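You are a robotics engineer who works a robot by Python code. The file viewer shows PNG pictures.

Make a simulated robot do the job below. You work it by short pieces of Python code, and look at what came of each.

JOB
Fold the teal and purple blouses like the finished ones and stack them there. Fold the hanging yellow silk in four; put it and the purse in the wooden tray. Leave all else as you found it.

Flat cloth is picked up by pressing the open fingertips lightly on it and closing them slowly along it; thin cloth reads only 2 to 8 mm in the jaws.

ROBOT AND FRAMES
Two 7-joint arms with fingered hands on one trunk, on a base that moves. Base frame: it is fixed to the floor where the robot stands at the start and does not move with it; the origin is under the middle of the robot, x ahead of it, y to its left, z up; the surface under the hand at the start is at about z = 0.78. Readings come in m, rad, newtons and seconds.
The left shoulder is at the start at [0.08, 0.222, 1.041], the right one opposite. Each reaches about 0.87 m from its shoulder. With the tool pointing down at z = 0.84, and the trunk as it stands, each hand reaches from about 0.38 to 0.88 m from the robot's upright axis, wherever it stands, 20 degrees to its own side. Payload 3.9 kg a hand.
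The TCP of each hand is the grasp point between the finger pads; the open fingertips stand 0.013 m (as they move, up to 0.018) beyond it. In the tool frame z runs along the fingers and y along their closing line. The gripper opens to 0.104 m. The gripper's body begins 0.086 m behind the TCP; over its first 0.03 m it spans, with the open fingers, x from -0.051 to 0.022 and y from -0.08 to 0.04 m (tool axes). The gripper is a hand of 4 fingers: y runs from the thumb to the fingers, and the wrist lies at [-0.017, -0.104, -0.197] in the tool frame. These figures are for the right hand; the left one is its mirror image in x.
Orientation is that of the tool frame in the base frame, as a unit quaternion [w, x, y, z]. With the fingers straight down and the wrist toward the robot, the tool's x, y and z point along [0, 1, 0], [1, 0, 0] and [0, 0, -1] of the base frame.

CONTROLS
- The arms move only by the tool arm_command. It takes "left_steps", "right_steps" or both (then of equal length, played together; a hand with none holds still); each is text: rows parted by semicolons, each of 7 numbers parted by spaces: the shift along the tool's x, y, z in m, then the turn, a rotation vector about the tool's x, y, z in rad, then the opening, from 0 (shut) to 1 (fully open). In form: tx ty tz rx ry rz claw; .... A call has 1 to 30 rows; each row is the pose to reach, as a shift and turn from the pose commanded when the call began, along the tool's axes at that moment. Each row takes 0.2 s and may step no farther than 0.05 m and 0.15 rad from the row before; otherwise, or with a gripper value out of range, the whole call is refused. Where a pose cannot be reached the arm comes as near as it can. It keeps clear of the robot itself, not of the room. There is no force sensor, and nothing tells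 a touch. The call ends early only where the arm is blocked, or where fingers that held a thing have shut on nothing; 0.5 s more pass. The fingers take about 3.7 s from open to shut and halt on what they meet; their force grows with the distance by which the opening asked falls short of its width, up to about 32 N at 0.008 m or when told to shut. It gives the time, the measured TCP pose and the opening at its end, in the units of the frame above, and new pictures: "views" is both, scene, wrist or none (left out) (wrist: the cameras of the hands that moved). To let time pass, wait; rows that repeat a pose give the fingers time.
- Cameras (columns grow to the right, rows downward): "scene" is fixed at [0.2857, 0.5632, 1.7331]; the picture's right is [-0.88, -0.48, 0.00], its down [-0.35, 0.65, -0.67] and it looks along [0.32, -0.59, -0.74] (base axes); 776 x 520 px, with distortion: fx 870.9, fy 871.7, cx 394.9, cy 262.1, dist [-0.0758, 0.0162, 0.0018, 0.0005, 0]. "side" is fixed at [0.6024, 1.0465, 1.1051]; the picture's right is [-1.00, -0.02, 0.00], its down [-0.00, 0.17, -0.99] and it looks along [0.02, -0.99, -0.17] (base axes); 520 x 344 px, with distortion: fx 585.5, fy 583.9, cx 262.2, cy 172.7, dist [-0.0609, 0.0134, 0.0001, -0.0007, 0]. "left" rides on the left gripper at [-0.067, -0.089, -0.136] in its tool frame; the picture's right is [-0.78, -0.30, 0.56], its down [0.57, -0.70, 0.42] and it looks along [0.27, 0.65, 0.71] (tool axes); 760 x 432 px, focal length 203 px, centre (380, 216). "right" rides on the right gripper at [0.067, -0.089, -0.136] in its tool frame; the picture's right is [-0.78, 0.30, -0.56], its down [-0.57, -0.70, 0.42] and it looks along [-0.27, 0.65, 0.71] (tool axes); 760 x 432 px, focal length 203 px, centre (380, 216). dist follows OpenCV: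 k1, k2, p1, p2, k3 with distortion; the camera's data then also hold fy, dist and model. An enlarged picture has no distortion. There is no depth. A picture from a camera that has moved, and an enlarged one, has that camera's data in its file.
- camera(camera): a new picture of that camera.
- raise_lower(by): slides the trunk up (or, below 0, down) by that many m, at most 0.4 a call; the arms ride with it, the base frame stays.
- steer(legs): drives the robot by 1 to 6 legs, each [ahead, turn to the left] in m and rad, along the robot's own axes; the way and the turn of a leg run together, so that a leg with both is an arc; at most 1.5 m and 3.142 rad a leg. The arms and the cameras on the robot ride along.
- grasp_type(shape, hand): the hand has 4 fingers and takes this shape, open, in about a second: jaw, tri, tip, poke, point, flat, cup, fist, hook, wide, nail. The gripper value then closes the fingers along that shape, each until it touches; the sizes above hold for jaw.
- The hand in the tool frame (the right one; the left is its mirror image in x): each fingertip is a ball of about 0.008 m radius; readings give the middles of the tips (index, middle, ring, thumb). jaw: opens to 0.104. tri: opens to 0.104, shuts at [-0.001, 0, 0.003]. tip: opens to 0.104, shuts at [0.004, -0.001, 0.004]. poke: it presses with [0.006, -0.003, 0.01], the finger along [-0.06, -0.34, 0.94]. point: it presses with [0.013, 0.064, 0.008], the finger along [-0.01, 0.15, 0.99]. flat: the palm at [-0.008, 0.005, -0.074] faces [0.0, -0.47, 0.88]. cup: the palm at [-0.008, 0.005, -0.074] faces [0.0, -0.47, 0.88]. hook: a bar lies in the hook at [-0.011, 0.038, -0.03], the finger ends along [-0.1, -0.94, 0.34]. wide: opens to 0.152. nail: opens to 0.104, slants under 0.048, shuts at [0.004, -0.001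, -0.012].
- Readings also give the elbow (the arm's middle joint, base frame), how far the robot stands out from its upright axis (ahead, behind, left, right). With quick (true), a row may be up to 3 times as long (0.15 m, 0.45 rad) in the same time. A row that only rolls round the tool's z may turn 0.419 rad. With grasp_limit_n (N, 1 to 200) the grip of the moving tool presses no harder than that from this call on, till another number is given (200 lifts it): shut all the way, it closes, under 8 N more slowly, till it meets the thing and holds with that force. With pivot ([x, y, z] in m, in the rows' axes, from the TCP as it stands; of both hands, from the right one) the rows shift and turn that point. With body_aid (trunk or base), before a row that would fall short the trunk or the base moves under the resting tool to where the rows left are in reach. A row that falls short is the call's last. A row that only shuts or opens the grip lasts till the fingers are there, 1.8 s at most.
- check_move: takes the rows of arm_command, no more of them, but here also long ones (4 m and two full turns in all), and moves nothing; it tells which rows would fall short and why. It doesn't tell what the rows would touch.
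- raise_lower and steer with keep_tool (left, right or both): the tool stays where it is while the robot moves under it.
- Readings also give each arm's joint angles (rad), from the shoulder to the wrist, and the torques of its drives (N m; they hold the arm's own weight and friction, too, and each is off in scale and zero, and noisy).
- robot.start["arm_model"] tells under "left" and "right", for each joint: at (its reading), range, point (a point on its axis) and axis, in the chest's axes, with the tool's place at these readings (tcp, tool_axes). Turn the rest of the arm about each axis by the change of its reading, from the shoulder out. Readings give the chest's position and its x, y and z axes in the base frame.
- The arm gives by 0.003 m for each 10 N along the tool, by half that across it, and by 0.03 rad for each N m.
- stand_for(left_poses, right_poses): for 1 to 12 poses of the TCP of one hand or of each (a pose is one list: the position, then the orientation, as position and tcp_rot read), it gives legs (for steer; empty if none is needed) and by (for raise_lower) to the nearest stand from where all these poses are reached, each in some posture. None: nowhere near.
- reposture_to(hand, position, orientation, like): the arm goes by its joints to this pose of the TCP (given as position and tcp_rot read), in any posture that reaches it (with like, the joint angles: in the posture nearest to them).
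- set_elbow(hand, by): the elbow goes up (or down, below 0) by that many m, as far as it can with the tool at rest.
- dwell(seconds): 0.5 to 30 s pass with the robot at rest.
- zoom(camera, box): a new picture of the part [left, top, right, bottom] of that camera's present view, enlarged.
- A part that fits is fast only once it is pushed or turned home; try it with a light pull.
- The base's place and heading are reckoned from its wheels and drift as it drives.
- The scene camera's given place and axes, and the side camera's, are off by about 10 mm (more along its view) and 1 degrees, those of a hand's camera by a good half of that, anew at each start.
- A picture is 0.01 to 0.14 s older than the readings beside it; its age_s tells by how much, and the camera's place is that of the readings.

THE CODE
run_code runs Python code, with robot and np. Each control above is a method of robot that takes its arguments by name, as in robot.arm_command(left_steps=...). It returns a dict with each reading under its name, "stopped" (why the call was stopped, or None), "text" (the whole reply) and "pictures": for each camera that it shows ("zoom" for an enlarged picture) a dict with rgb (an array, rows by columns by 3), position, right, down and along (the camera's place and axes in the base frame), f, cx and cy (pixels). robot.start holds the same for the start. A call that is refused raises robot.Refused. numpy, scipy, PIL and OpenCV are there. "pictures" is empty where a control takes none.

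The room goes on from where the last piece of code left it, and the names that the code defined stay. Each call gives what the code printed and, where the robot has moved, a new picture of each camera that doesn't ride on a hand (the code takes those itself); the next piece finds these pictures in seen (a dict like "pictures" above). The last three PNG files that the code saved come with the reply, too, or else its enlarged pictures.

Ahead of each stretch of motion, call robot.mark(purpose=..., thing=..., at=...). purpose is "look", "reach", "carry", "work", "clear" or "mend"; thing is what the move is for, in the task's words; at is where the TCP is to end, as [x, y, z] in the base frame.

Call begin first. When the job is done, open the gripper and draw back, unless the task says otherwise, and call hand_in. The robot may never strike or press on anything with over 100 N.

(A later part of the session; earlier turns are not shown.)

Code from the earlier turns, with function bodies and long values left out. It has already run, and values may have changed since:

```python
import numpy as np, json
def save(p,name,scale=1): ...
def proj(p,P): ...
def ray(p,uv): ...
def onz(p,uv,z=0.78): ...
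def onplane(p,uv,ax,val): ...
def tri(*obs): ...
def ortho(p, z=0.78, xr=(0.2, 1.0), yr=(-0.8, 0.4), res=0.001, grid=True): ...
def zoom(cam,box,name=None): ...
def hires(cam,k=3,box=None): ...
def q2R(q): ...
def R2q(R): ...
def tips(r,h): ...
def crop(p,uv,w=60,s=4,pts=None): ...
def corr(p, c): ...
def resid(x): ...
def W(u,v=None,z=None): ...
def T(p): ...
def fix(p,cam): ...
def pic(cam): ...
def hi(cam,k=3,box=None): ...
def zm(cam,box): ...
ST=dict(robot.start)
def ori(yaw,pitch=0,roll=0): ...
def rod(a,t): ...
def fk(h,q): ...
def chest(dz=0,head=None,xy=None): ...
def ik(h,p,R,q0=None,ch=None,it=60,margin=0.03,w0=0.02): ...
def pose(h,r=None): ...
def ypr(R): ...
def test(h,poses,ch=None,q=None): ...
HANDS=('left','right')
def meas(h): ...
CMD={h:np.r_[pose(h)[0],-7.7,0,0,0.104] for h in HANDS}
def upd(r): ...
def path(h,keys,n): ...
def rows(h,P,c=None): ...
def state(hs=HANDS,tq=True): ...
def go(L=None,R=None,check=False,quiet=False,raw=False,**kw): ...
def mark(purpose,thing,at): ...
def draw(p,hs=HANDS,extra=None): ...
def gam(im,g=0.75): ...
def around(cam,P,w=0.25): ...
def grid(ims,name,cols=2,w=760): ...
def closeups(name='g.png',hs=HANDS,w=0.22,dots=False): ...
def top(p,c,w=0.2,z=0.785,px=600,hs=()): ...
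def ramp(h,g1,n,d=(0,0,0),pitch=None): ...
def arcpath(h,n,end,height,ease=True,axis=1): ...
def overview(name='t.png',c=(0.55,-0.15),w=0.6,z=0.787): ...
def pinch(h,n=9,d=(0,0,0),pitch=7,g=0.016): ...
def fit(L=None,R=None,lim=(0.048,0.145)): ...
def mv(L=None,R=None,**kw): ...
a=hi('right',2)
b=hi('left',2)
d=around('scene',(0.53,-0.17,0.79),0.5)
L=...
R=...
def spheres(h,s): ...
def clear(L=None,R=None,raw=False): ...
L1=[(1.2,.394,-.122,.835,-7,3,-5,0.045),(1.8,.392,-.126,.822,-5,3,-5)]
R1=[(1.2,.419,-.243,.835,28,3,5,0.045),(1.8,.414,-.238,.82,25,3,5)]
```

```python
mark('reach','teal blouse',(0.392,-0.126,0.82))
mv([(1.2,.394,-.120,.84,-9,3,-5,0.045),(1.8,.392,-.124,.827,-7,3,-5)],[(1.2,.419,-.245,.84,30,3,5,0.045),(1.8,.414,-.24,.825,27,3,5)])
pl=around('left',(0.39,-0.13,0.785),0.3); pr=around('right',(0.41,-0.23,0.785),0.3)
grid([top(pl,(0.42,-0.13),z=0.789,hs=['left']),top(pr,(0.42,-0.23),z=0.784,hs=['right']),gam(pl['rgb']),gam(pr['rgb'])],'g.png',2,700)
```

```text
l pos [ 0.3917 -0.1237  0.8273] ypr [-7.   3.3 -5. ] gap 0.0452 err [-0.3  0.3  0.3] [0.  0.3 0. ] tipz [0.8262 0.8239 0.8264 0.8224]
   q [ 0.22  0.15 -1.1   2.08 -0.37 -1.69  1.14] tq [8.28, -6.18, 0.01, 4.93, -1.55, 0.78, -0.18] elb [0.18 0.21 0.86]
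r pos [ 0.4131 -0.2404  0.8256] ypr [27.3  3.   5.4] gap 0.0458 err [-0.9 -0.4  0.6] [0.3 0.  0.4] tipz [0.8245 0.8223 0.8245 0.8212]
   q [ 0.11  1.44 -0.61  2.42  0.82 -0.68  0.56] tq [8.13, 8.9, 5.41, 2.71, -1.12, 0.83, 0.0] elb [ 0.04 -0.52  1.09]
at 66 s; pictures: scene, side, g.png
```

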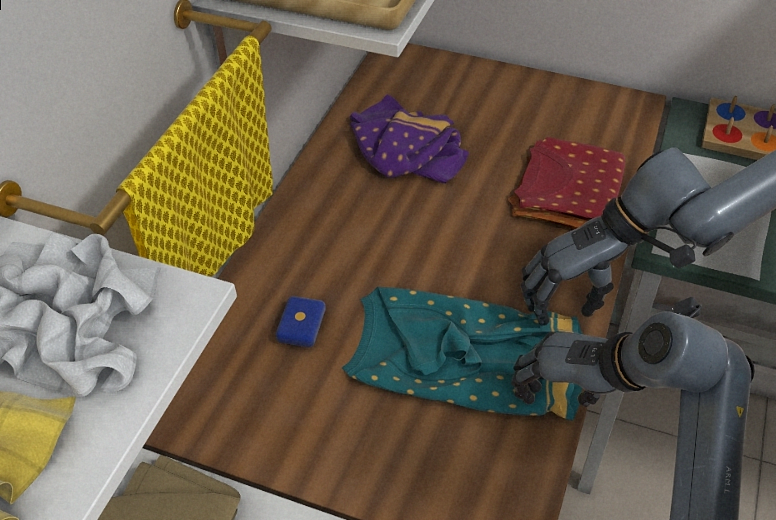

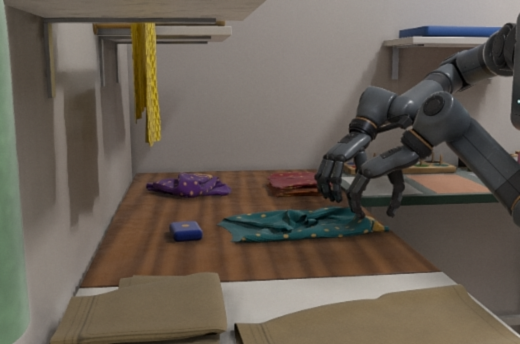

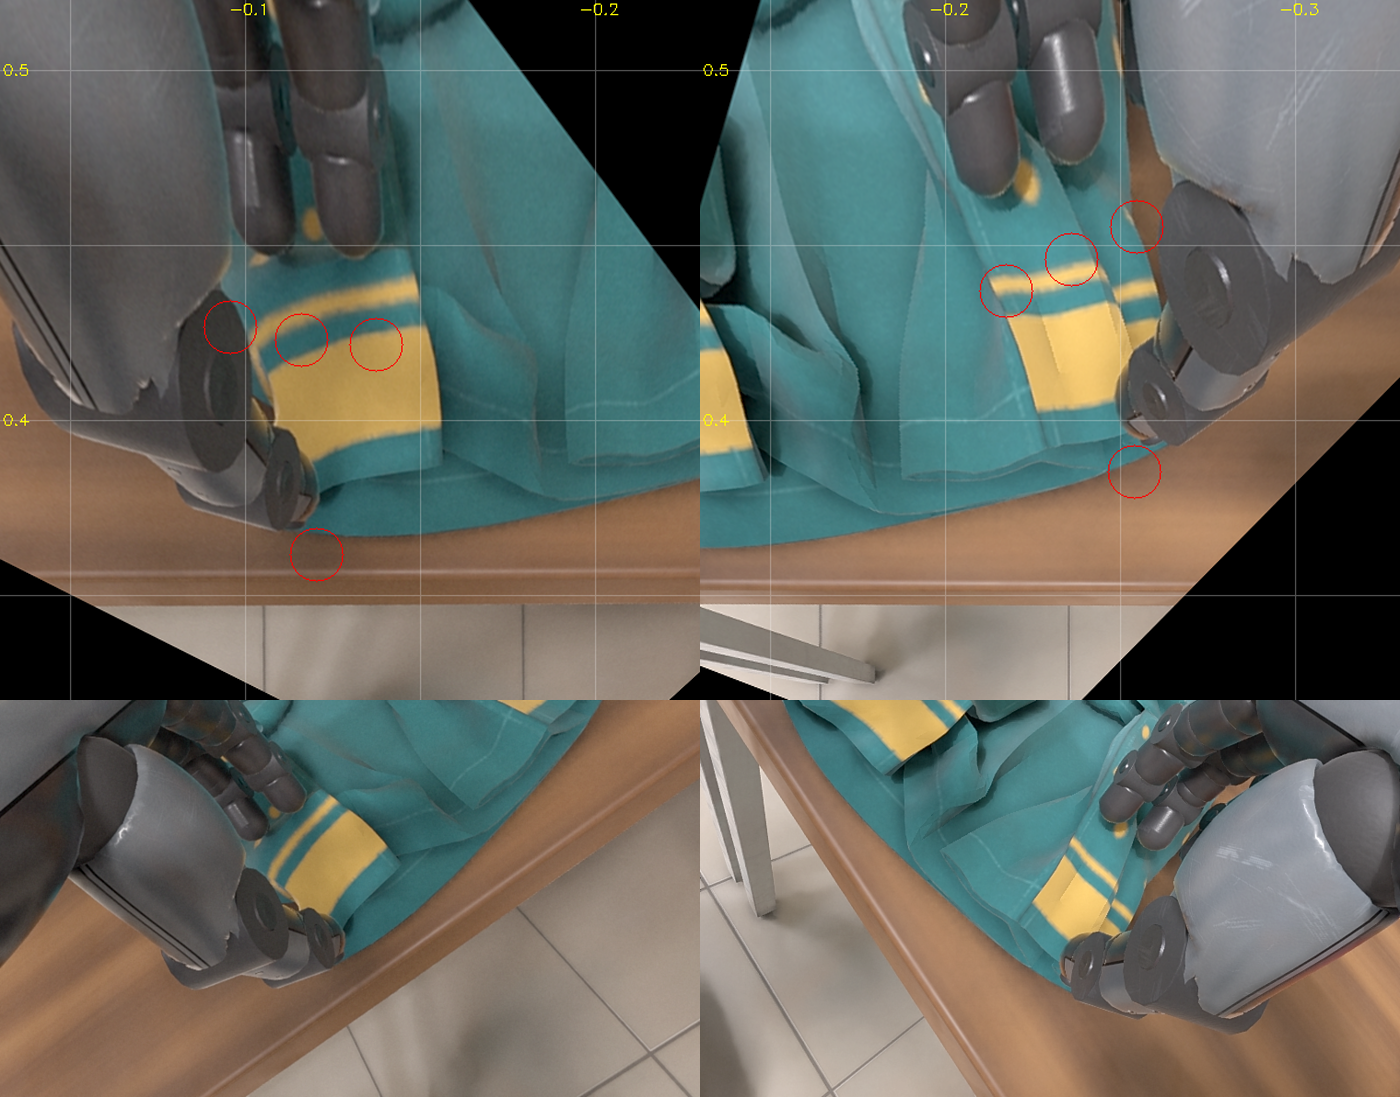

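```python
go([(0.8,.391,-.124,.7965,-7,5.5,-4)],[(0.8,.4135,-.238,.7915,27,5.5,4)])
closeups('g0.png',w=0.17)
mark('work','teal blouse',(0.40,-0.125,0.795))
go(pinch('left',8,(0.008,-0.001,-0.003),9),pinch('right',8,(0.007,0.0035,-0.003),9),raw=True)
print(ST['left_fingertips'],ST['right_fingertips'])
closeups('g1.png',w=0.16); overview();
```

```text
l pos [ 0.3897 -0.1241  0.8009] ypr [-7.3  5.9 -4.3] gap 0.0452 err [-1.3 -0.1  4.4] [-0.3  0.4 -0.3] tipz [0.8011 0.799  0.8018 0.7946]
   q [ 0.19  0.19 -1.15  2.03 -0.43 -1.6   1.19] tq [4.13, -4.28, -0.31, 3.03, -0.18, 0.2, -0.14] elb [0.17 0.23 0.86]
r pos [ 0.4123 -0.2376  0.7948] ypr [27.2  5.3  4.3] gap 0.046 err [-1.2  0.4  3.3] [ 0.2 -0.2  0.3] tipz [0.7947 0.7929 0.7955 0.7892]
   q [ 0.06  1.35 -0.67  2.36  0.64 -0.63  0.58] tq [6.37, 8.43, 3.8, 2.68, -0.7, 0.49, -0.06] elb [ 0.03 -0.51  1.06]
l pos [ 0.3982 -0.1253  0.7982] ypr [-7.2  9.8 -4.2] gap 0.0095 err [-0.8 -0.3  4.7] [-0.2  0.8 -0.2] tipz [0.7985 0.7968 0.7963 0.7991]
   q [ 0.2   0.21 -1.17  2.01 -0.5  -1.55  1.23] tq [4.08, -3.21, -0.23, 2.58, 0.21, -0.48, -0.18] elb [0.17 0.23 0.86]
r pos [ 0.4189 -0.2341  0.7925] ypr [27.1  9.1  4. ] gap 0.0078 err [-1.6  0.4  4. ] [0.1 0.1 0. ] tipz [0.7916 0.7908 0.7913 0.7935]
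   q [ 0.    1.31 -0.65  2.34  0.55 -0.57  0.59] tq [4.38, 8.12, 3.25, 2.53, -0.64, 0.09, -0.02] elb [ 0.03 -0.51  1.05]
[[-0.0082, 0.0121, 0.0024], [0.011, 0.0138, 0.003], [0.03, 0.0091, 0.0013], [0.001, -0.0014, -0.0012]] [[0.0079, 0.0114, 0.0033], [-0.0114, 0.012, 0.0028], [-0.0296, 0.0079, 0.0004], [-0.0008, -0.0012, -0.0013]]
at 70 s; pictures: scene, side, g0.png, g1.png, t.png
```

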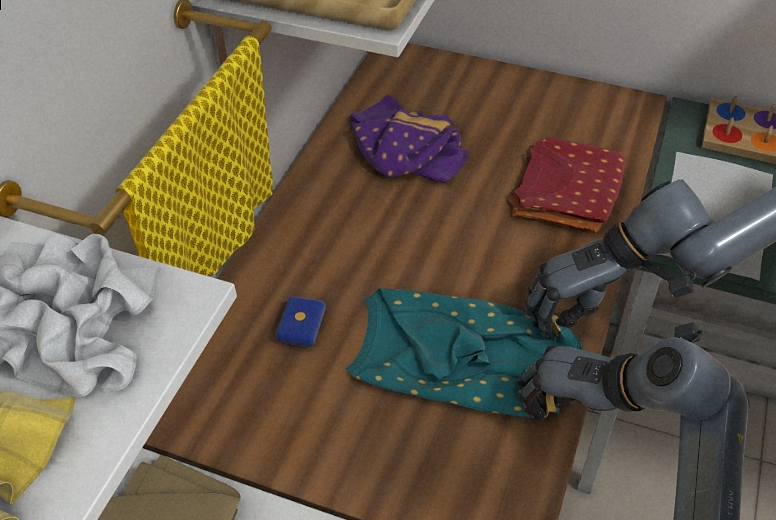

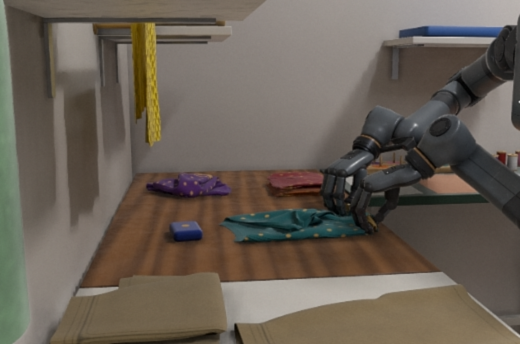

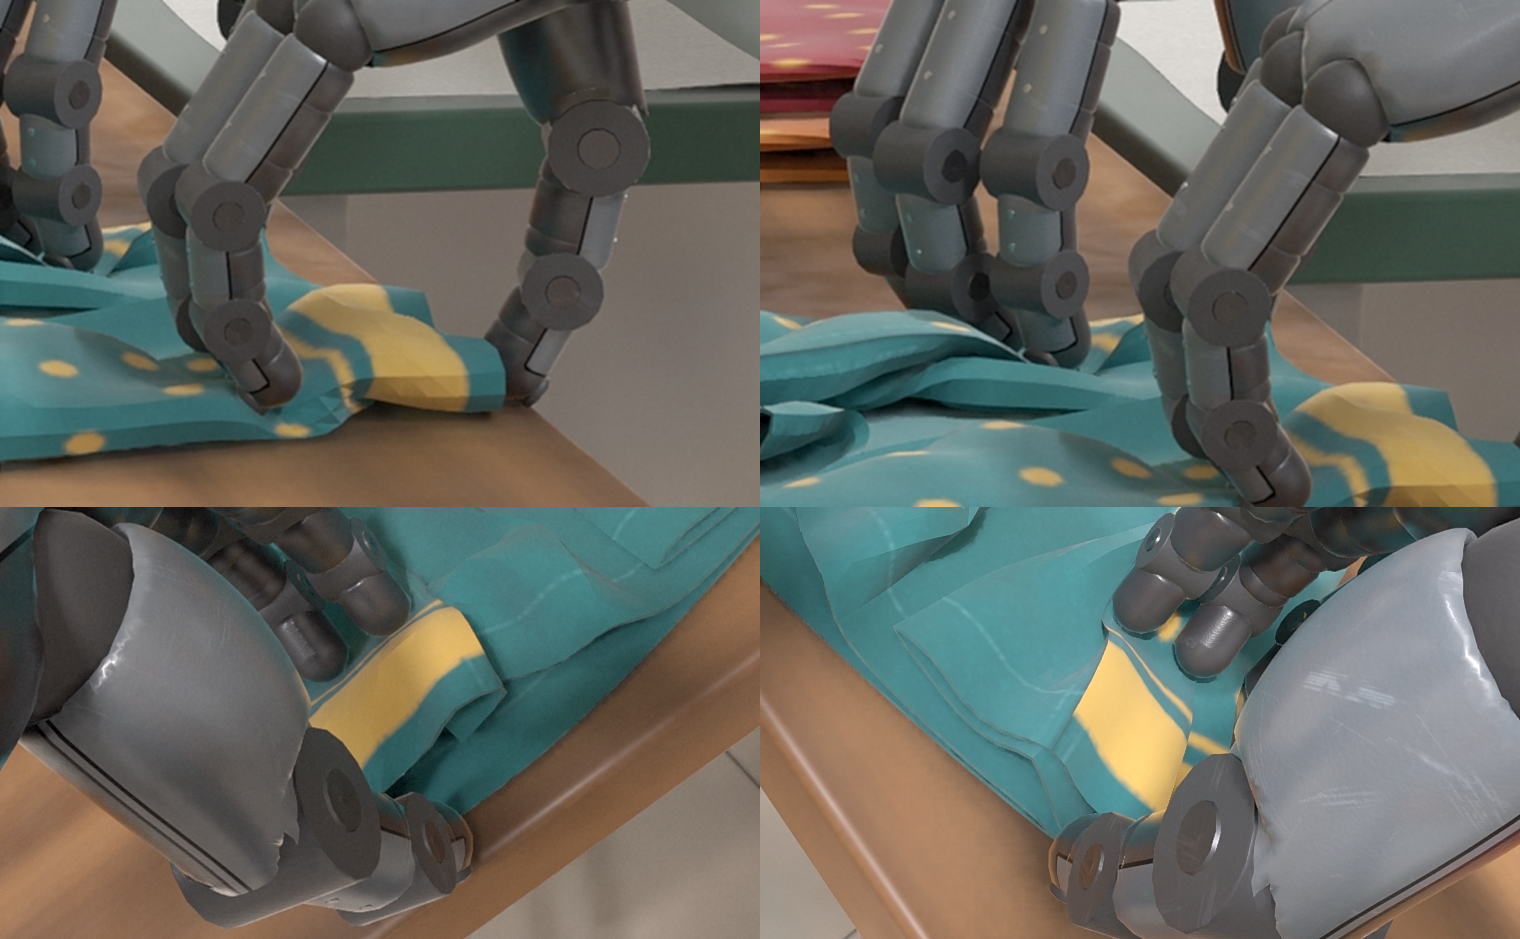

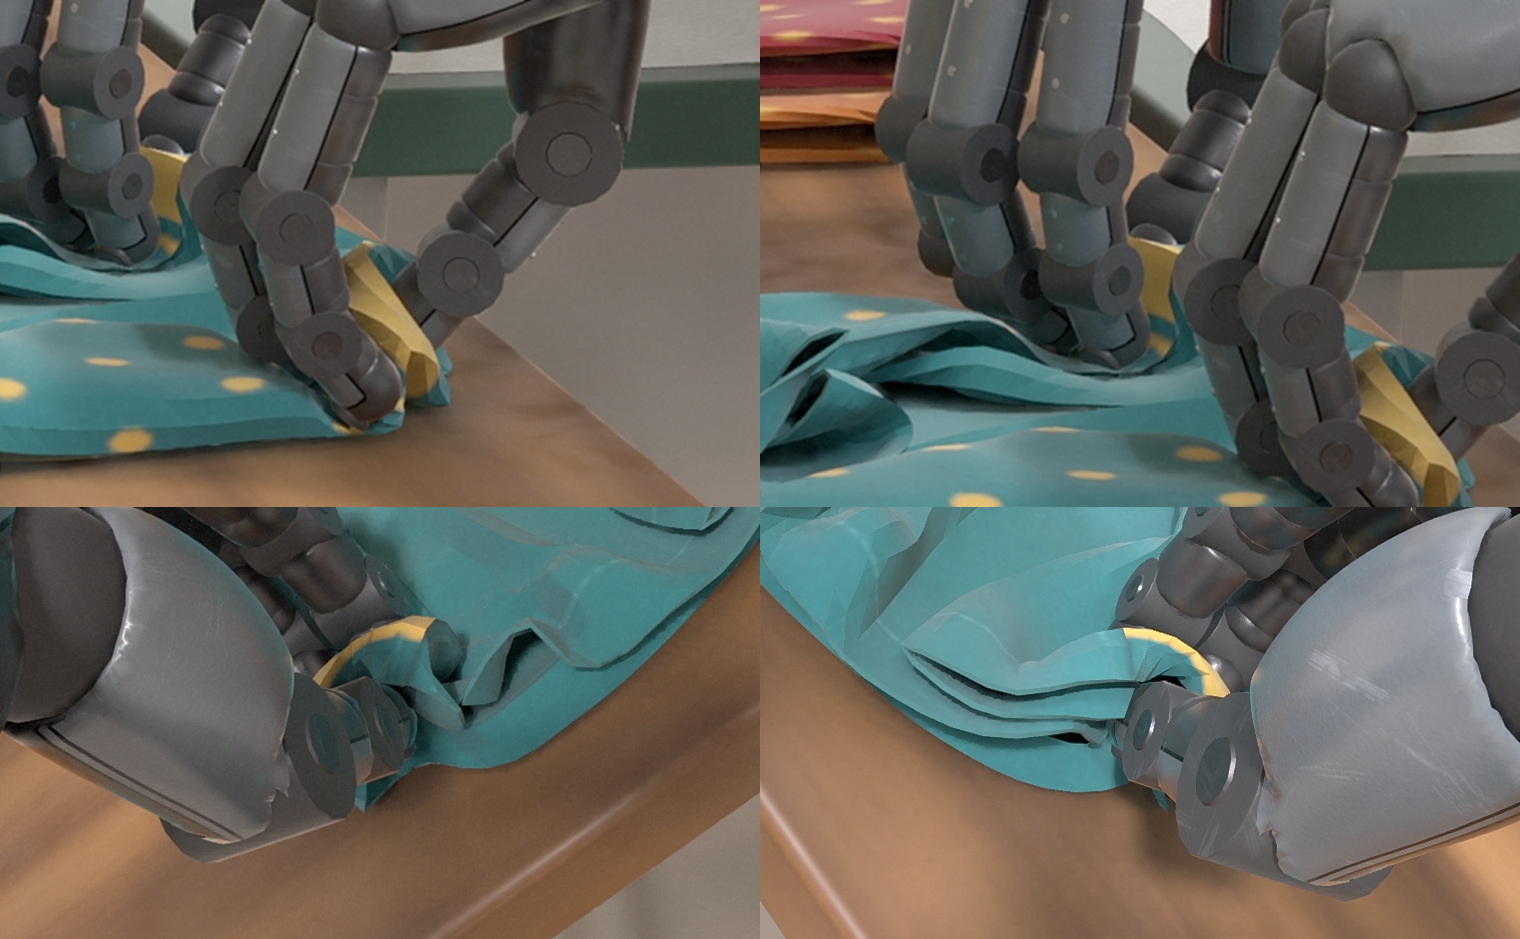

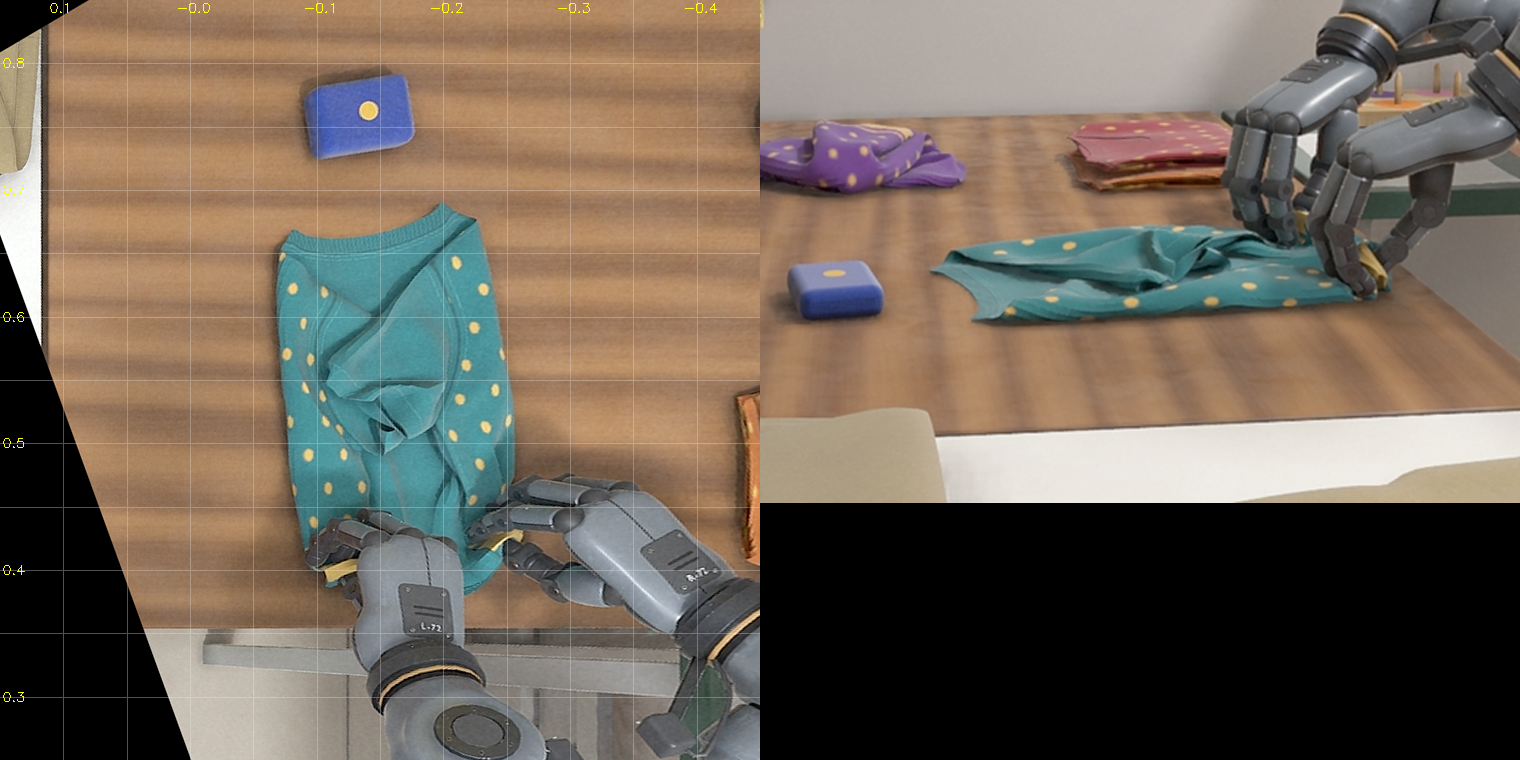

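```python
L=arcpath('left',20,(0.615,-0.097,0.826,8,-42,-17,0),0.092)
R=arcpath('right',20,(0.633,-0.213,0.821,10,-38,17,0),0.092)
go(L,R,raw=True,check=True); clear(L,R,True)
```

```text
left 20 rows, max step [0.022 0.057]
right 20 rows, max step [0.021 0.053]
every row is in reach
left fingertips at the last pose, as now bent (base frame): [[0.633, -0.023, 0.819], [0.628, -0.005, 0.813], [0.621, 0.013, 0.812], [0.622, -0.013, 0.828]]
right fingertips at the last pose, as now bent (base frame): [[0.658, -0.114, 0.814], [0.665, -0.131, 0.808], [0.669, -0.15, 0.807], [0.655, -0.127, 0.822]]
hand-hand clearance mm [18, 16, 14, 13, 11, 10, 10, 10, 11, 12, 14, 17, 19, 23, 26, 29, 32, 35, 38, 40]
at 70 s; pictures: scene, side
```

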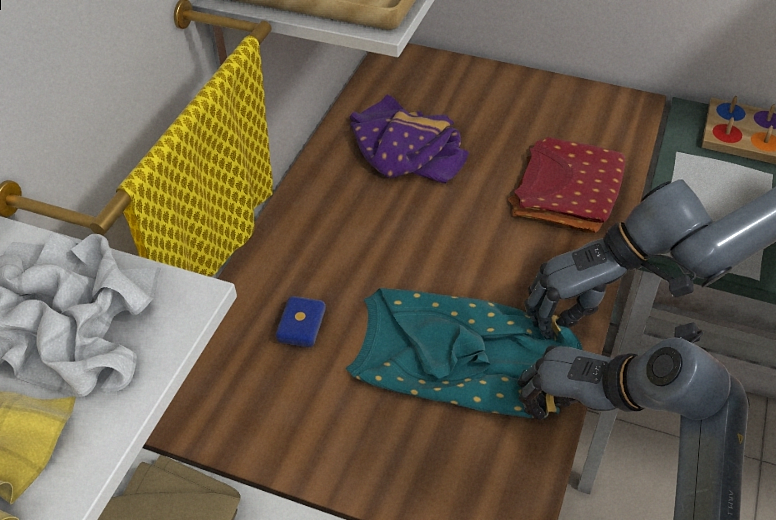

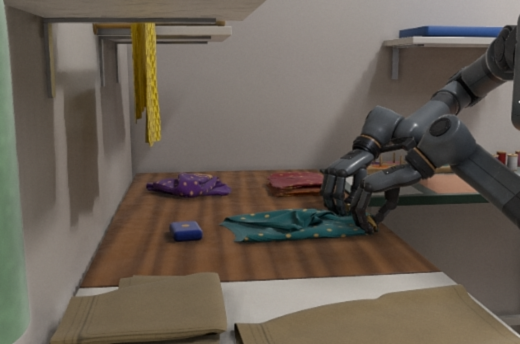

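```python
mark('work','teal blouse',(0.624,-0.155,0.823))
go(L,R,raw=True)
closeups('g1.png',w=0.25); overview();
```

```text
l pos [ 0.6148 -0.0979  0.8273] ypr [  7.9 -41.5 -17.1] gap 0.007 err [-0.2 -0.9  1.3] [-0.1  0.5 -0.1] tipz [0.8195 0.8137 0.8134 0.8281]
   q [ 0.95  0.21 -0.56  1.11  0.93 -1.59  0.95] tq [22.59, 2.15, 1.83, 4.29, -0.75, 0.37, -0.09] elb [0.36 0.18 1.  ]
r pos [ 0.6319 -0.2118  0.8209] ypr [ 10.1 -38.4  17.1] gap 0.0006 err [-1.1  1.2 -0.1] [ 0.1 -0.4  0.1] tipz [0.8148 0.8079 0.8103 0.8217]
   q [ 1.27  0.35 -0.94  0.54  1.48 -1.5   0.03] tq [21.54, 6.64, 2.44, 2.23, -0.6, 0.08, -0.05] elb [ 0.34 -0.28  1.08]
at 76 s; pictures: scene, side, g1.png, t.png
```

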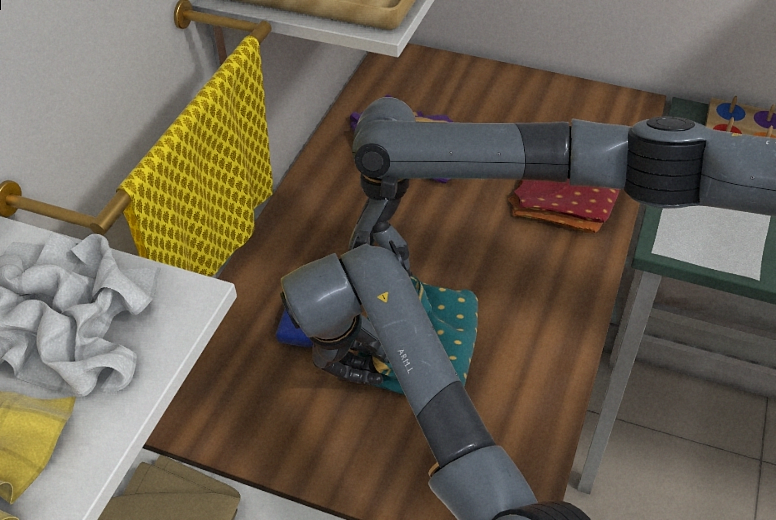

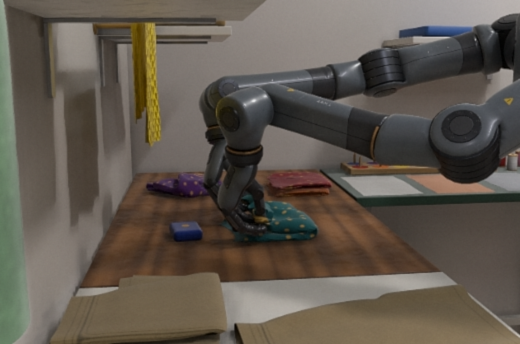

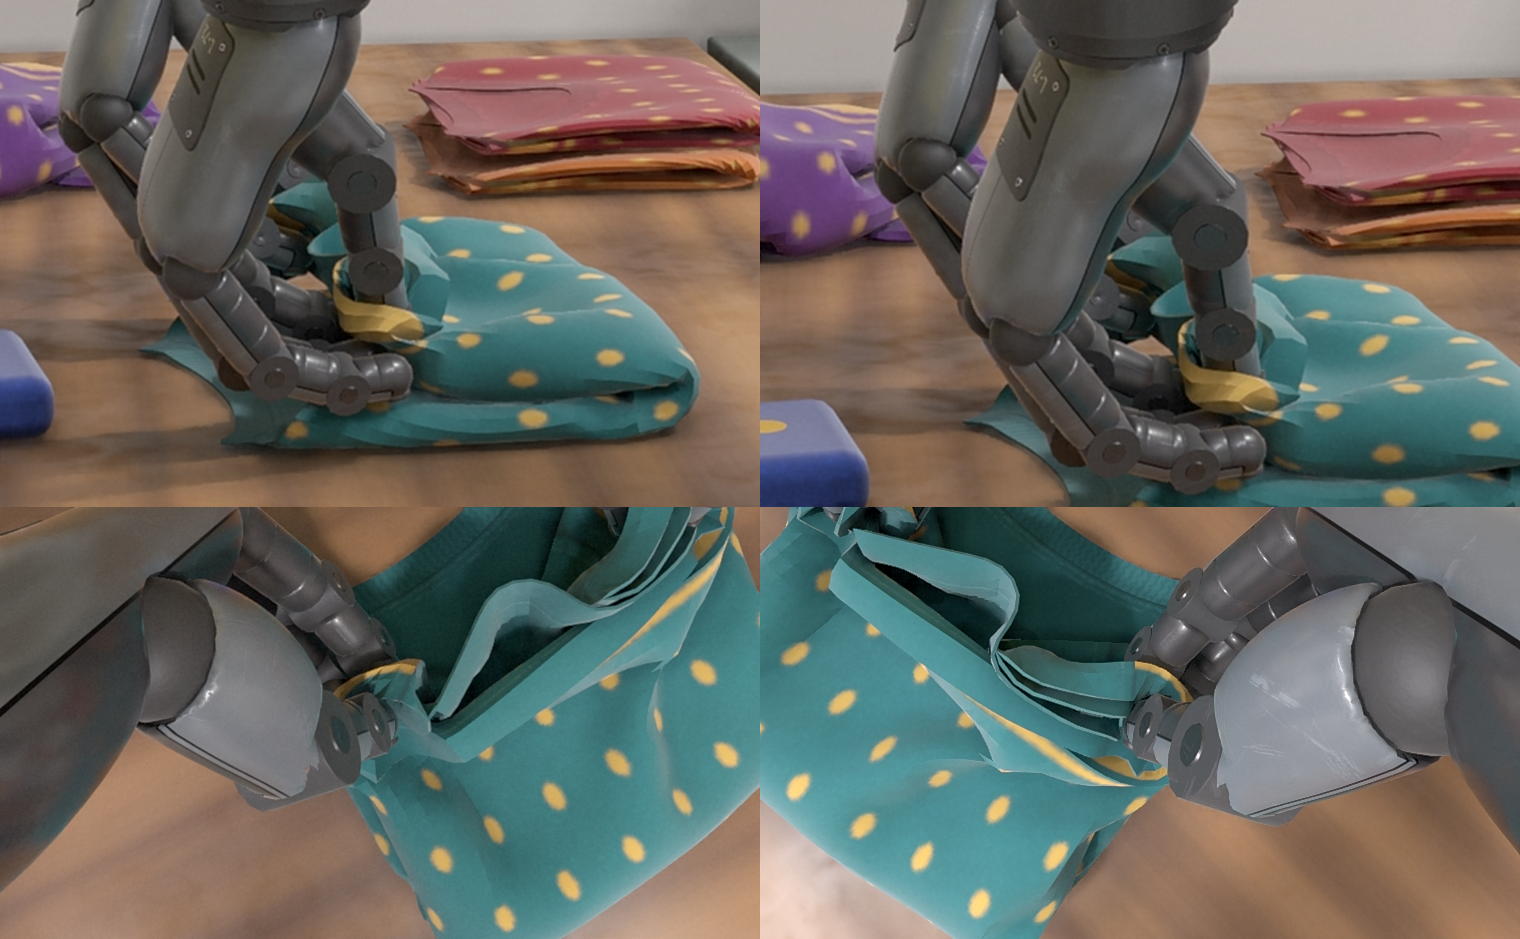

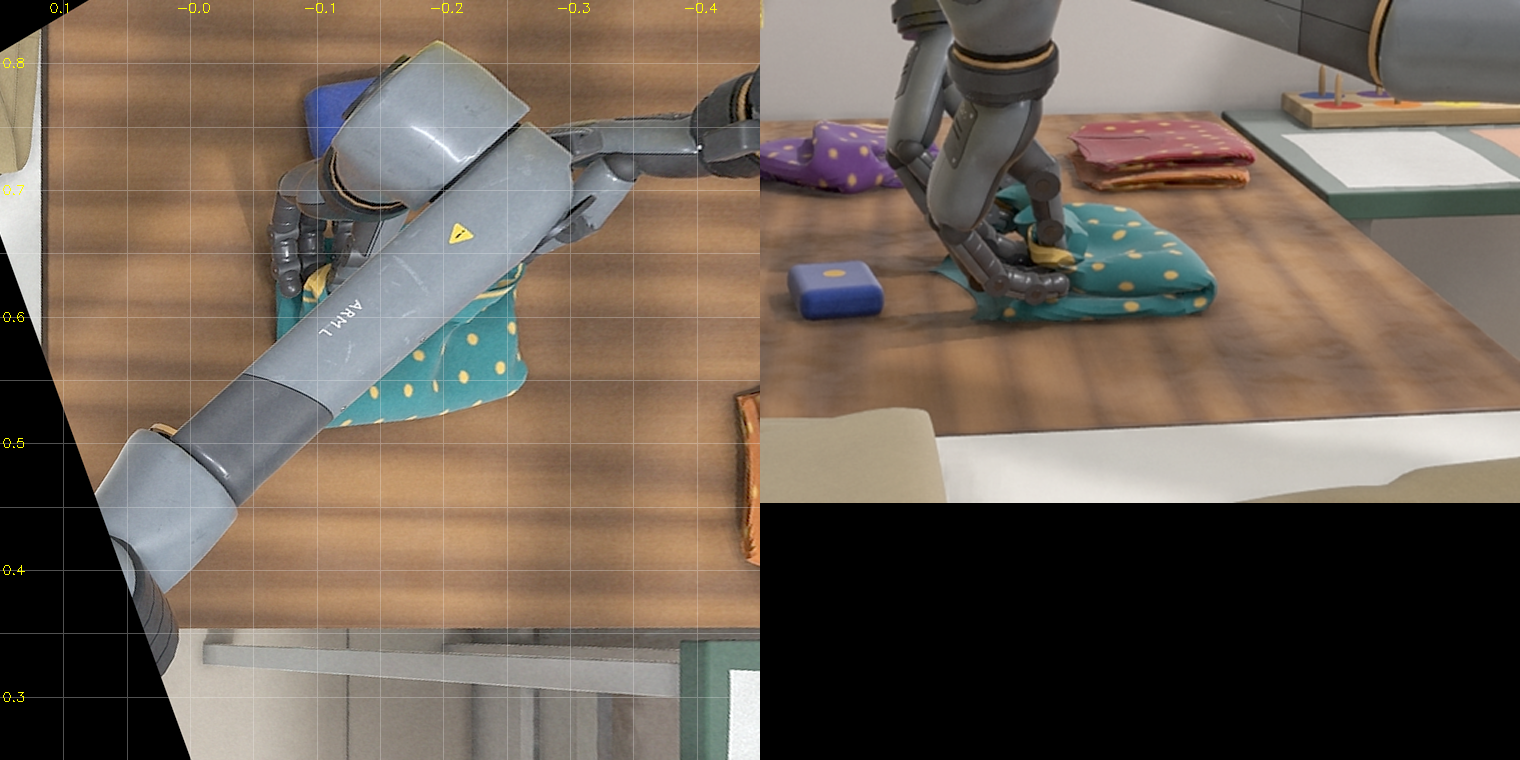

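```python
mark('clear','teal blouse',(0.68,-0.15,0.86))
L=[(0.9,0.630,-0.095,0.826,6,-22,-14,0.028),(1.8,0.662,-0.090,0.820,4,3,-9,0.036),(2.4,0.682,-0.087,0.820,3,10,-8,0.038),(3.0,0.684,-0.07,0.855,-2,10,-8,0.04),(4.2,0.60,0.04,0.90,-25,5,0,0.05)]
R=[(0.9,0.648,-0.211,0.821,12,-20,14,0.028),(1.8,0.680,-0.207,0.815,14,3,9,0.036),(2.4,0.698,-0.205,0.815,15,10,8,0.038),(3.0,0.695,-0.21,0.85,18,10,8,0.04),(4.2,0.56,-0.21,0.875,12,10,0,0.055)]
L,R=fit(L,R); go(L,R,check=True); clear(L,R); go(L,R)
a=hi('right',2); d=around('scene',(0.6,-0.17,0.79),0.36)
grid([top(a,(0.6,-0.17),0.28,0.795,760),top(d,(0.6,-0.17),0.28,0.795,760),gam(around('left',(0.6,-0.15,0.8),0.42)['rgb']),gam(around('side',(0.6,-0.15,0.8),0.28)['rgb'])],'t.png')
```

```text
left 21 rows, max step [0.034 0.112]
right 21 rows, max step [0.033 0.102]
every row is in reach
left fingertips at the last pose, as now bent (base frame): [[0.598, 0.108, 0.898], [0.605, 0.126, 0.899], [0.605, 0.146, 0.901], [0.588, 0.122, 0.902]]
right fingertips at the last pose, as now bent (base frame): [[0.59, -0.122, 0.873], [0.597, -0.139, 0.872], [0.595, -0.16, 0.875], [0.582, -0.134, 0.875]]
hand-hand clearance mm [39, 36, 31, 27, 22, 15, 9, 3, 0, -1, -2, 0, 8, 23, 37, 54, 78, 104, 128, 146, 153]
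l pos [0.5996 0.0392 0.9012] ypr [-25.4   5.5   0.1] gap 0.0488 err [-0.4 -0.8  1.2] [-0.4  0.5  0.1] tipz [0.9001 0.9007 0.9034 0.8954]
   q [ 0.58  0.86 -0.68  2.08  0.58 -1.25  0.74] tq [15.24, 5.54, 4.77, 2.47, -1.42, 0.95, -0.14] elb [0.29 0.38 0.99]
r pos [ 0.5592 -0.2105  0.8754] ypr [12.3  9.8  0.2] gap 0.0538 err [-0.8 -0.5  0.4] [ 0.3 -0.2  0.2] tipz [0.8781 0.8773 0.881  0.8669]
   q [ 0.56  1.05 -0.82  2.12  0.52 -0.99  0.86] tq [13.21, 5.65, 6.29, 2.84, -1.48, 0.68, 0.02] elb [ 0.16 -0.47  1.02]
at 81 s; pictures: scene, side, t.png
```

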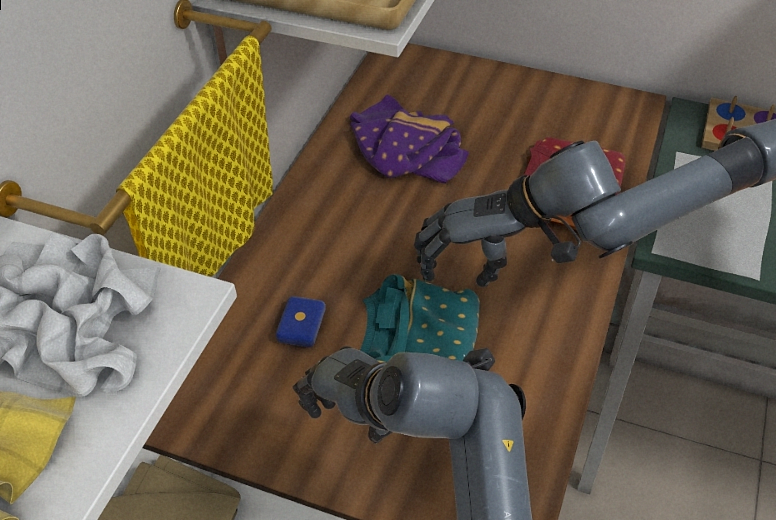

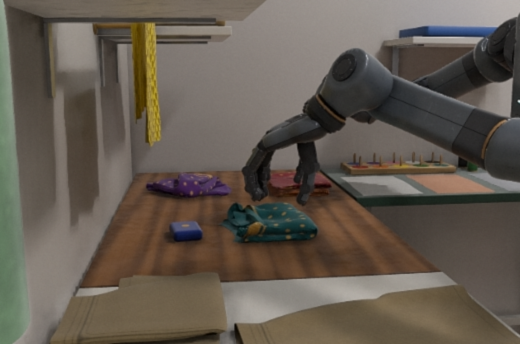

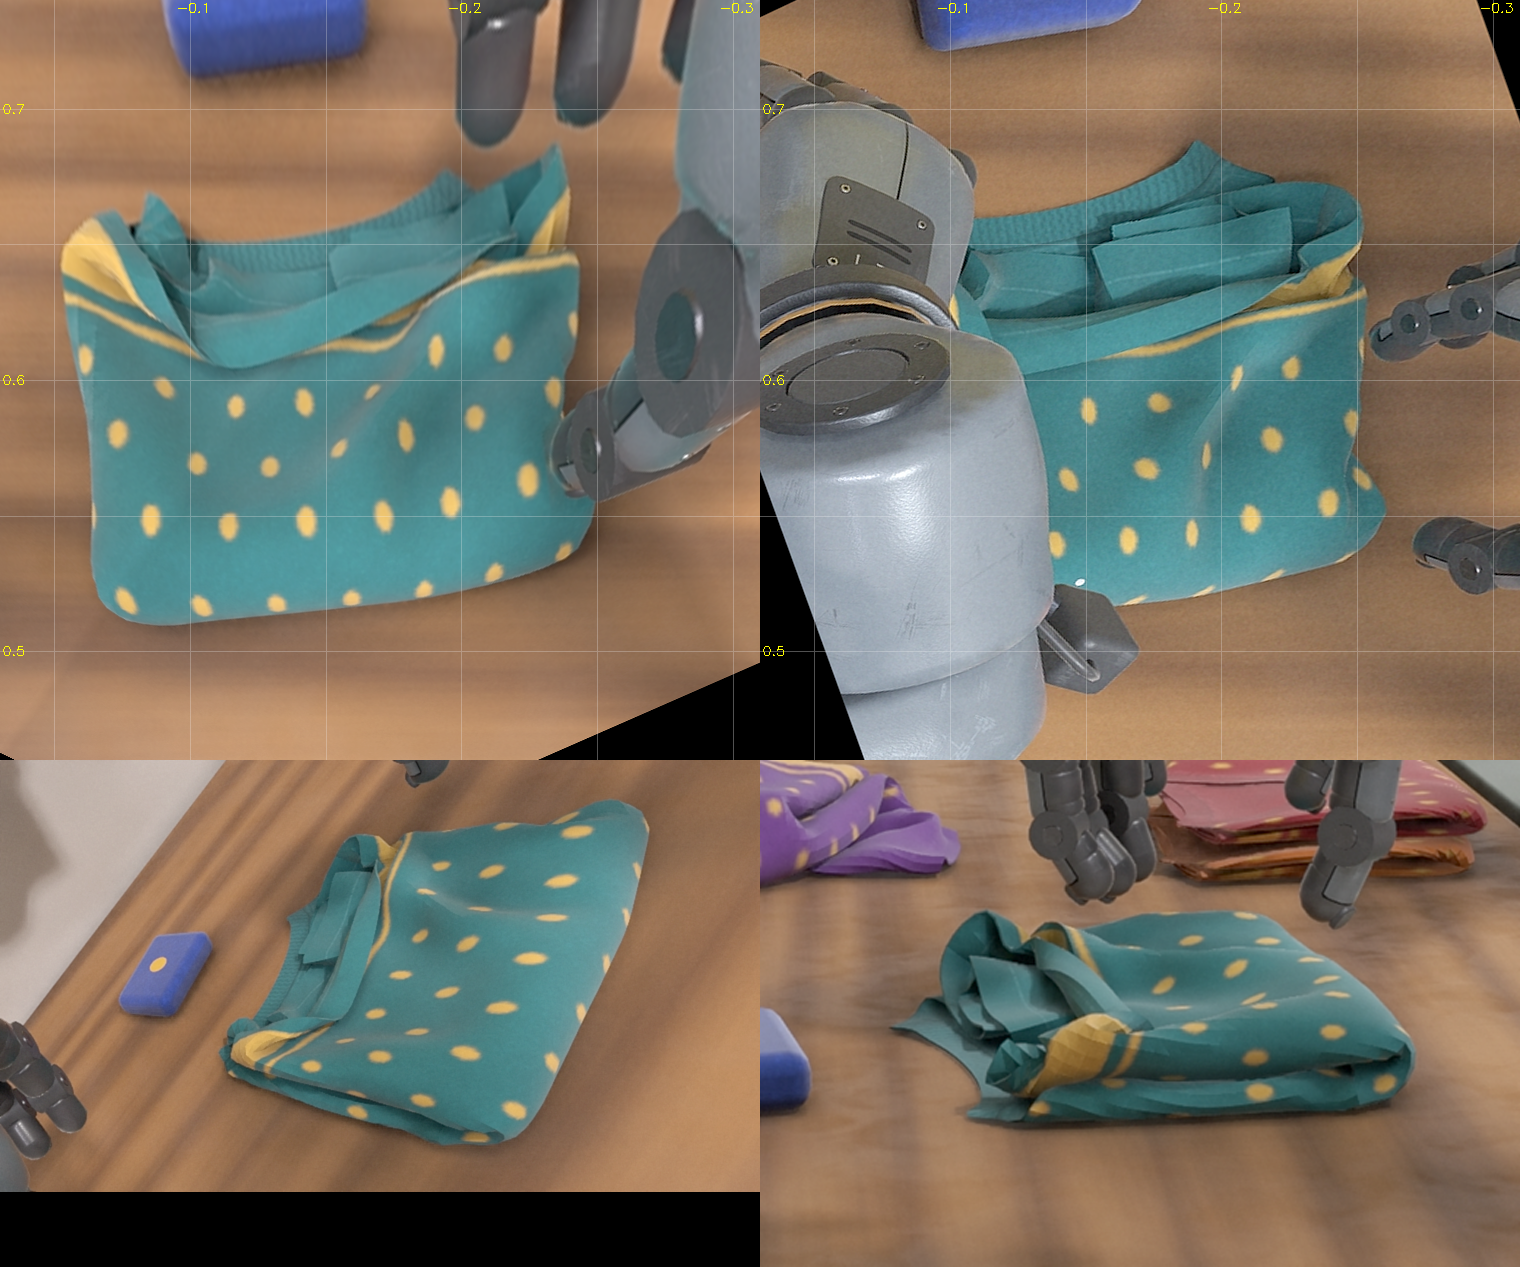

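```python
test('right',[((.53,-.158,.805),(9,25)),((.57,-.16,.88),(15,-5)),((.58,-.2,.96),(40,-25)),((.57,-.35,.975),(110,-30)),((.56,-.522,.96),(180,-30)),((.47,-.522,.9),(180,-42)),((.405,-.522,.835),(180,-55))])
R=[(1.2,.53,-.158,.805,9,25),(2.4,.57,-.16,.88,15,-5),(3.6,.58,-.2,.96,40,-25),(5.6,.57,-.35,.975,110,-30),(7.6,.56,-.522,.96,180,-30),(8.8,.47,-.522,.9,180,-42),(10,.405,-.522,.835,180,-55)]
go(None,R,check=True); clear(None,R)
```

```text
r (0.53, -0.158, 0.805) (9, 25) e 0.000 [ 0.23  0.81 -0.89  2.05 -0.27 -0.8   1.15] elb [ 0.1  -0.43  0.93] wr [ 0.36 -0.2   0.94]
r (0.57, -0.16, 0.88) (15, -5) e 0.000 [ 0.83  0.86 -0.9   1.95  0.81 -1.27  0.75] elb [ 0.23 -0.43  1.03] wr [ 0.49 -0.2   1.08]
r (0.58, -0.2, 0.96) (40, -25) e 0.000 [ 1.18  0.81 -0.89  1.61  1.38 -1.59  0.12] elb [ 0.29 -0.4   1.11] wr [ 0.58 -0.22  1.18]
r (0.57, -0.35, 0.975) (110, -30) e 0.000 [ 1.17  1.02 -0.86  1.54  1.6  -1.76 -1.32] elb [ 0.25 -0.44  1.13] wr [ 0.58 -0.34  1.2 ]
r (0.56, -0.522, 0.96) (180, -30) e 0.000 [ 1.09  1.24 -0.89  1.36  1.54 -1.8  -2.94] elb [ 0.2  -0.48  1.15] wr [ 0.55 -0.51  1.18]
r (0.47, -0.522, 0.9) (180, -42) e 0.000 [ 0.58  1.69 -0.72  1.93  1.63 -1.28 -2.83] elb [ 0.07 -0.52  1.18] wr [ 0.42 -0.51  1.12]
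r (0.405, -0.522, 0.835) (180, -55) e 0.000 [ 0.24  2.01 -0.84  2.2   1.45 -0.57 -2.7 ] elb [ 0.02 -0.5   1.25] wr [ 0.3  -0.51  1.03]
right 50 rows, max step [0.023 0.162]
every row is in reach
right fingertips at the last pose, as now bent (base frame): [[0.456, -0.475, 0.804], [0.453, -0.455, 0.804], [0.447, -0.433, 0.806], [0.495, -0.459, 0.862]]
hand-hand clearance mm [152, 151, 153, 160, 159, 158, 156, 148, 126, 108, 96, 93, 97, 107, 122, 132, 138, 145, 152, 160, 170, 183, 198, 215, 230, 243, 256, 271, 289, 308, 330, 355, 382, 408, 433, 453, 465, 469, 468, 467, 467, 465, 464, 464, 465, 468, 472, 476, 480, 482]
at 81 s; pictures: scene, side
```

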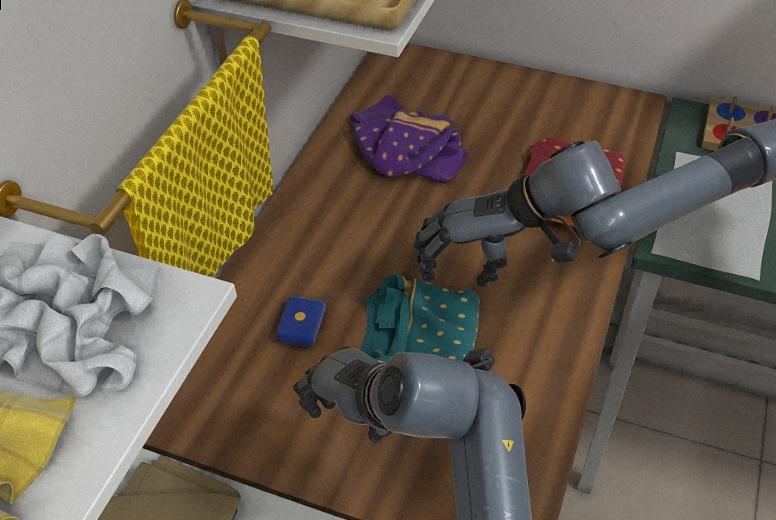

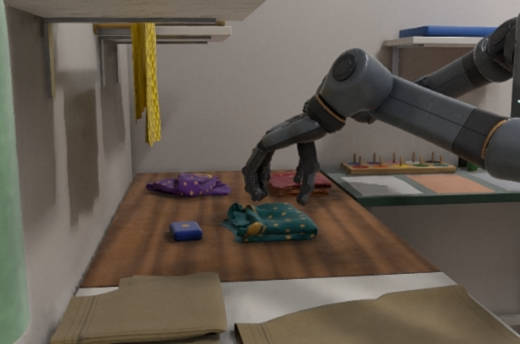

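```python
mark('reach','teal blouse',(0.534,-0.154,0.803))
mv(None,[(0.9,.533,-.158,.84,9,20,0,0.05),(1.8,.534,-.154,.8025,9,22,0,0.05)])
def look1(h,name='g1.png',w=0.2):
    o='left' if h=='right' else 'right'; P=pose(h)[0]
    grid([gam(around(c,P,w)['rgb']) for c in (h,o,'side','scene')],name)
look1('right')
```

```text
r pos [ 0.5321 -0.1533  0.805 ] ypr [ 9.1 21.6  0.3] gap 0.0496 err [-1.9  0.7  2.5] [ 0.1 -0.4  0.3] tipz [0.8138 0.8134 0.8158 0.7899]
   q [ 0.3   0.83 -0.93  2.06 -0.16 -0.87  1.13] tq [9.24, 3.79, 3.95, 4.1, -0.87, 0.39, -0.02] elb [ 0.11 -0.43  0.94]
at 83 s; pictures: scene, side, g1.png
```

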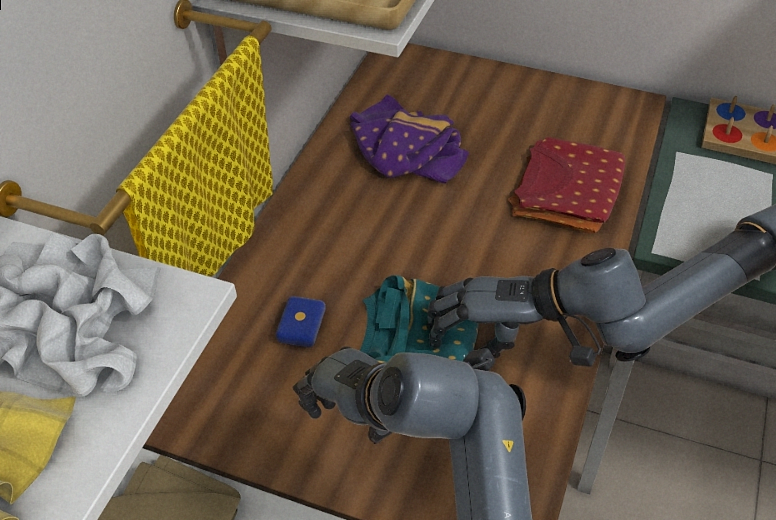

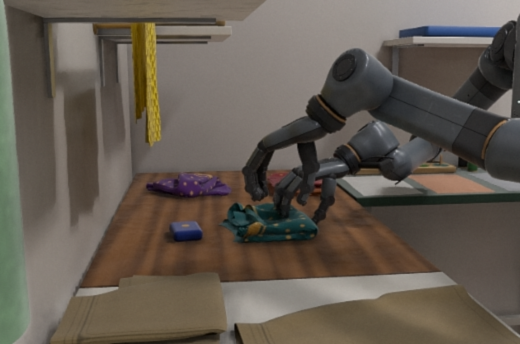

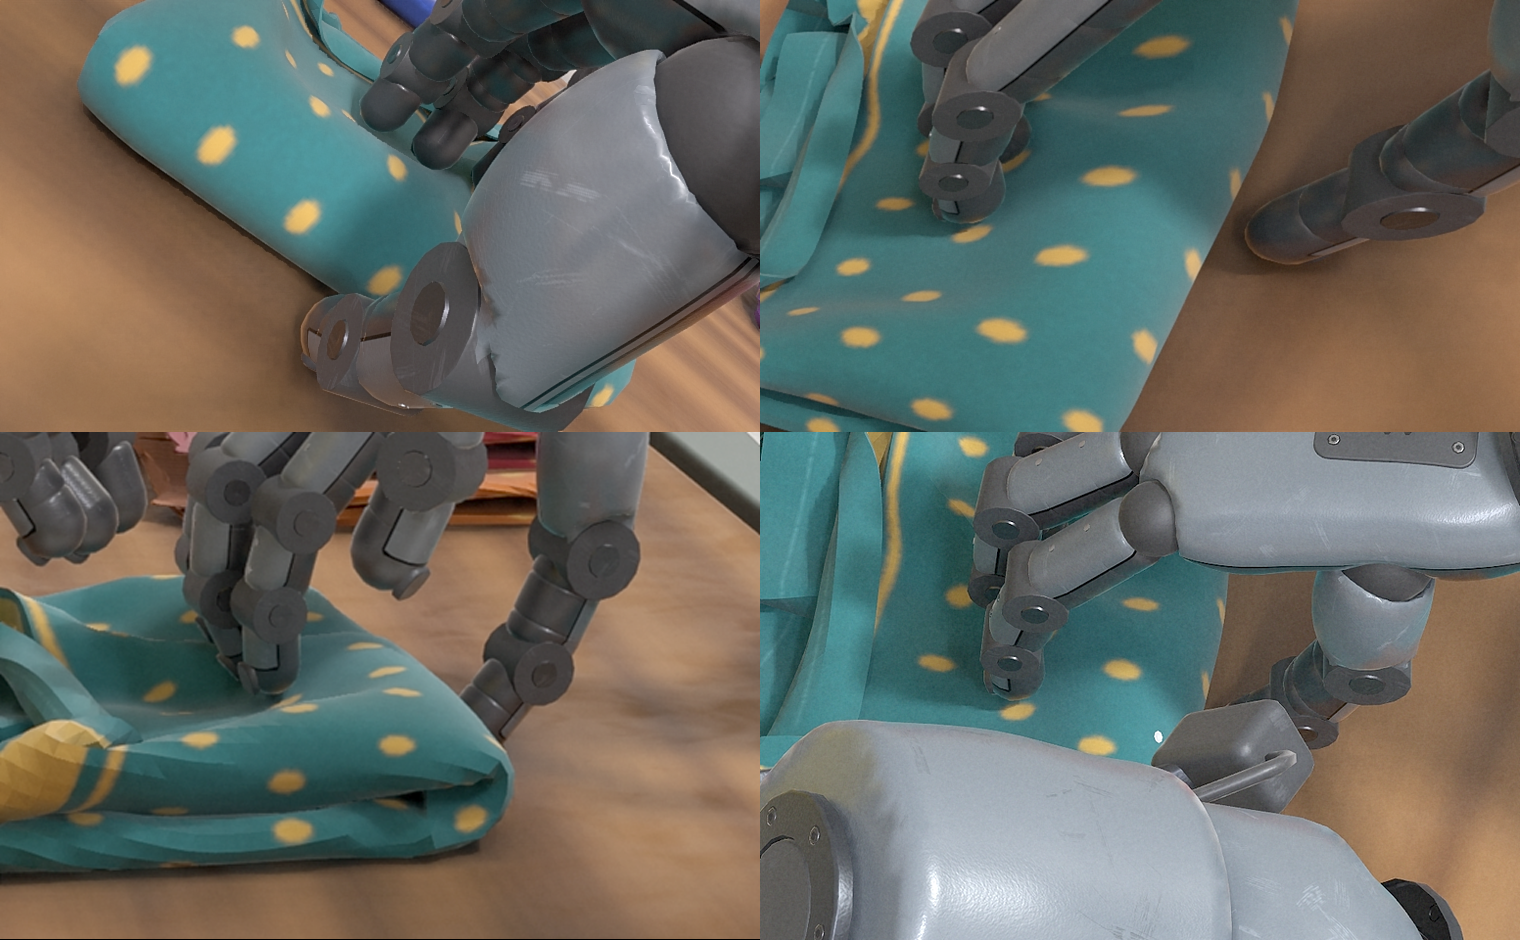

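```python
mark('work','teal blouse',(0.546,-0.152,0.795))
P=[[u,-0.154+(u-0.534)*0.158,z,9,22,0,g] for g,u,z in [(0.045,.537,.802),(0.04,.540,.801),(0.035,.543,.800),(0.03,.545,.799),(0.025,.546,.7975),(0.02,.546,.796),(0.015,.546,.795),(0,.546,.795),(0,.546,.795),(0,.546,.795)]]
go(None,P,raw=True); print(ST['right_fingertips'])
look1('right')
```

```text
r pos [ 0.5443 -0.1514  0.7964] ypr [ 9.2 22.   0.2] gap 0.008 err [-1.7  0.7  1.4] [0.2 0.  0.2] tipz [0.7978 0.7973 0.7989 0.7939]
   q [ 0.32  0.8  -0.93  2.   -0.17 -0.84  1.13] tq [8.58, 4.01, 4.19, 4.09, -0.98, 0.28, 0.08] elb [ 0.12 -0.43  0.94]
[[0.0077, 0.0131, 0.0038], [-0.0113, 0.0129, 0.0042], [-0.0303, 0.0091, 0.0008], [-0.0005, -0.0062, 0.0002]]
at 86 s; pictures: scene, side, g1.png
```

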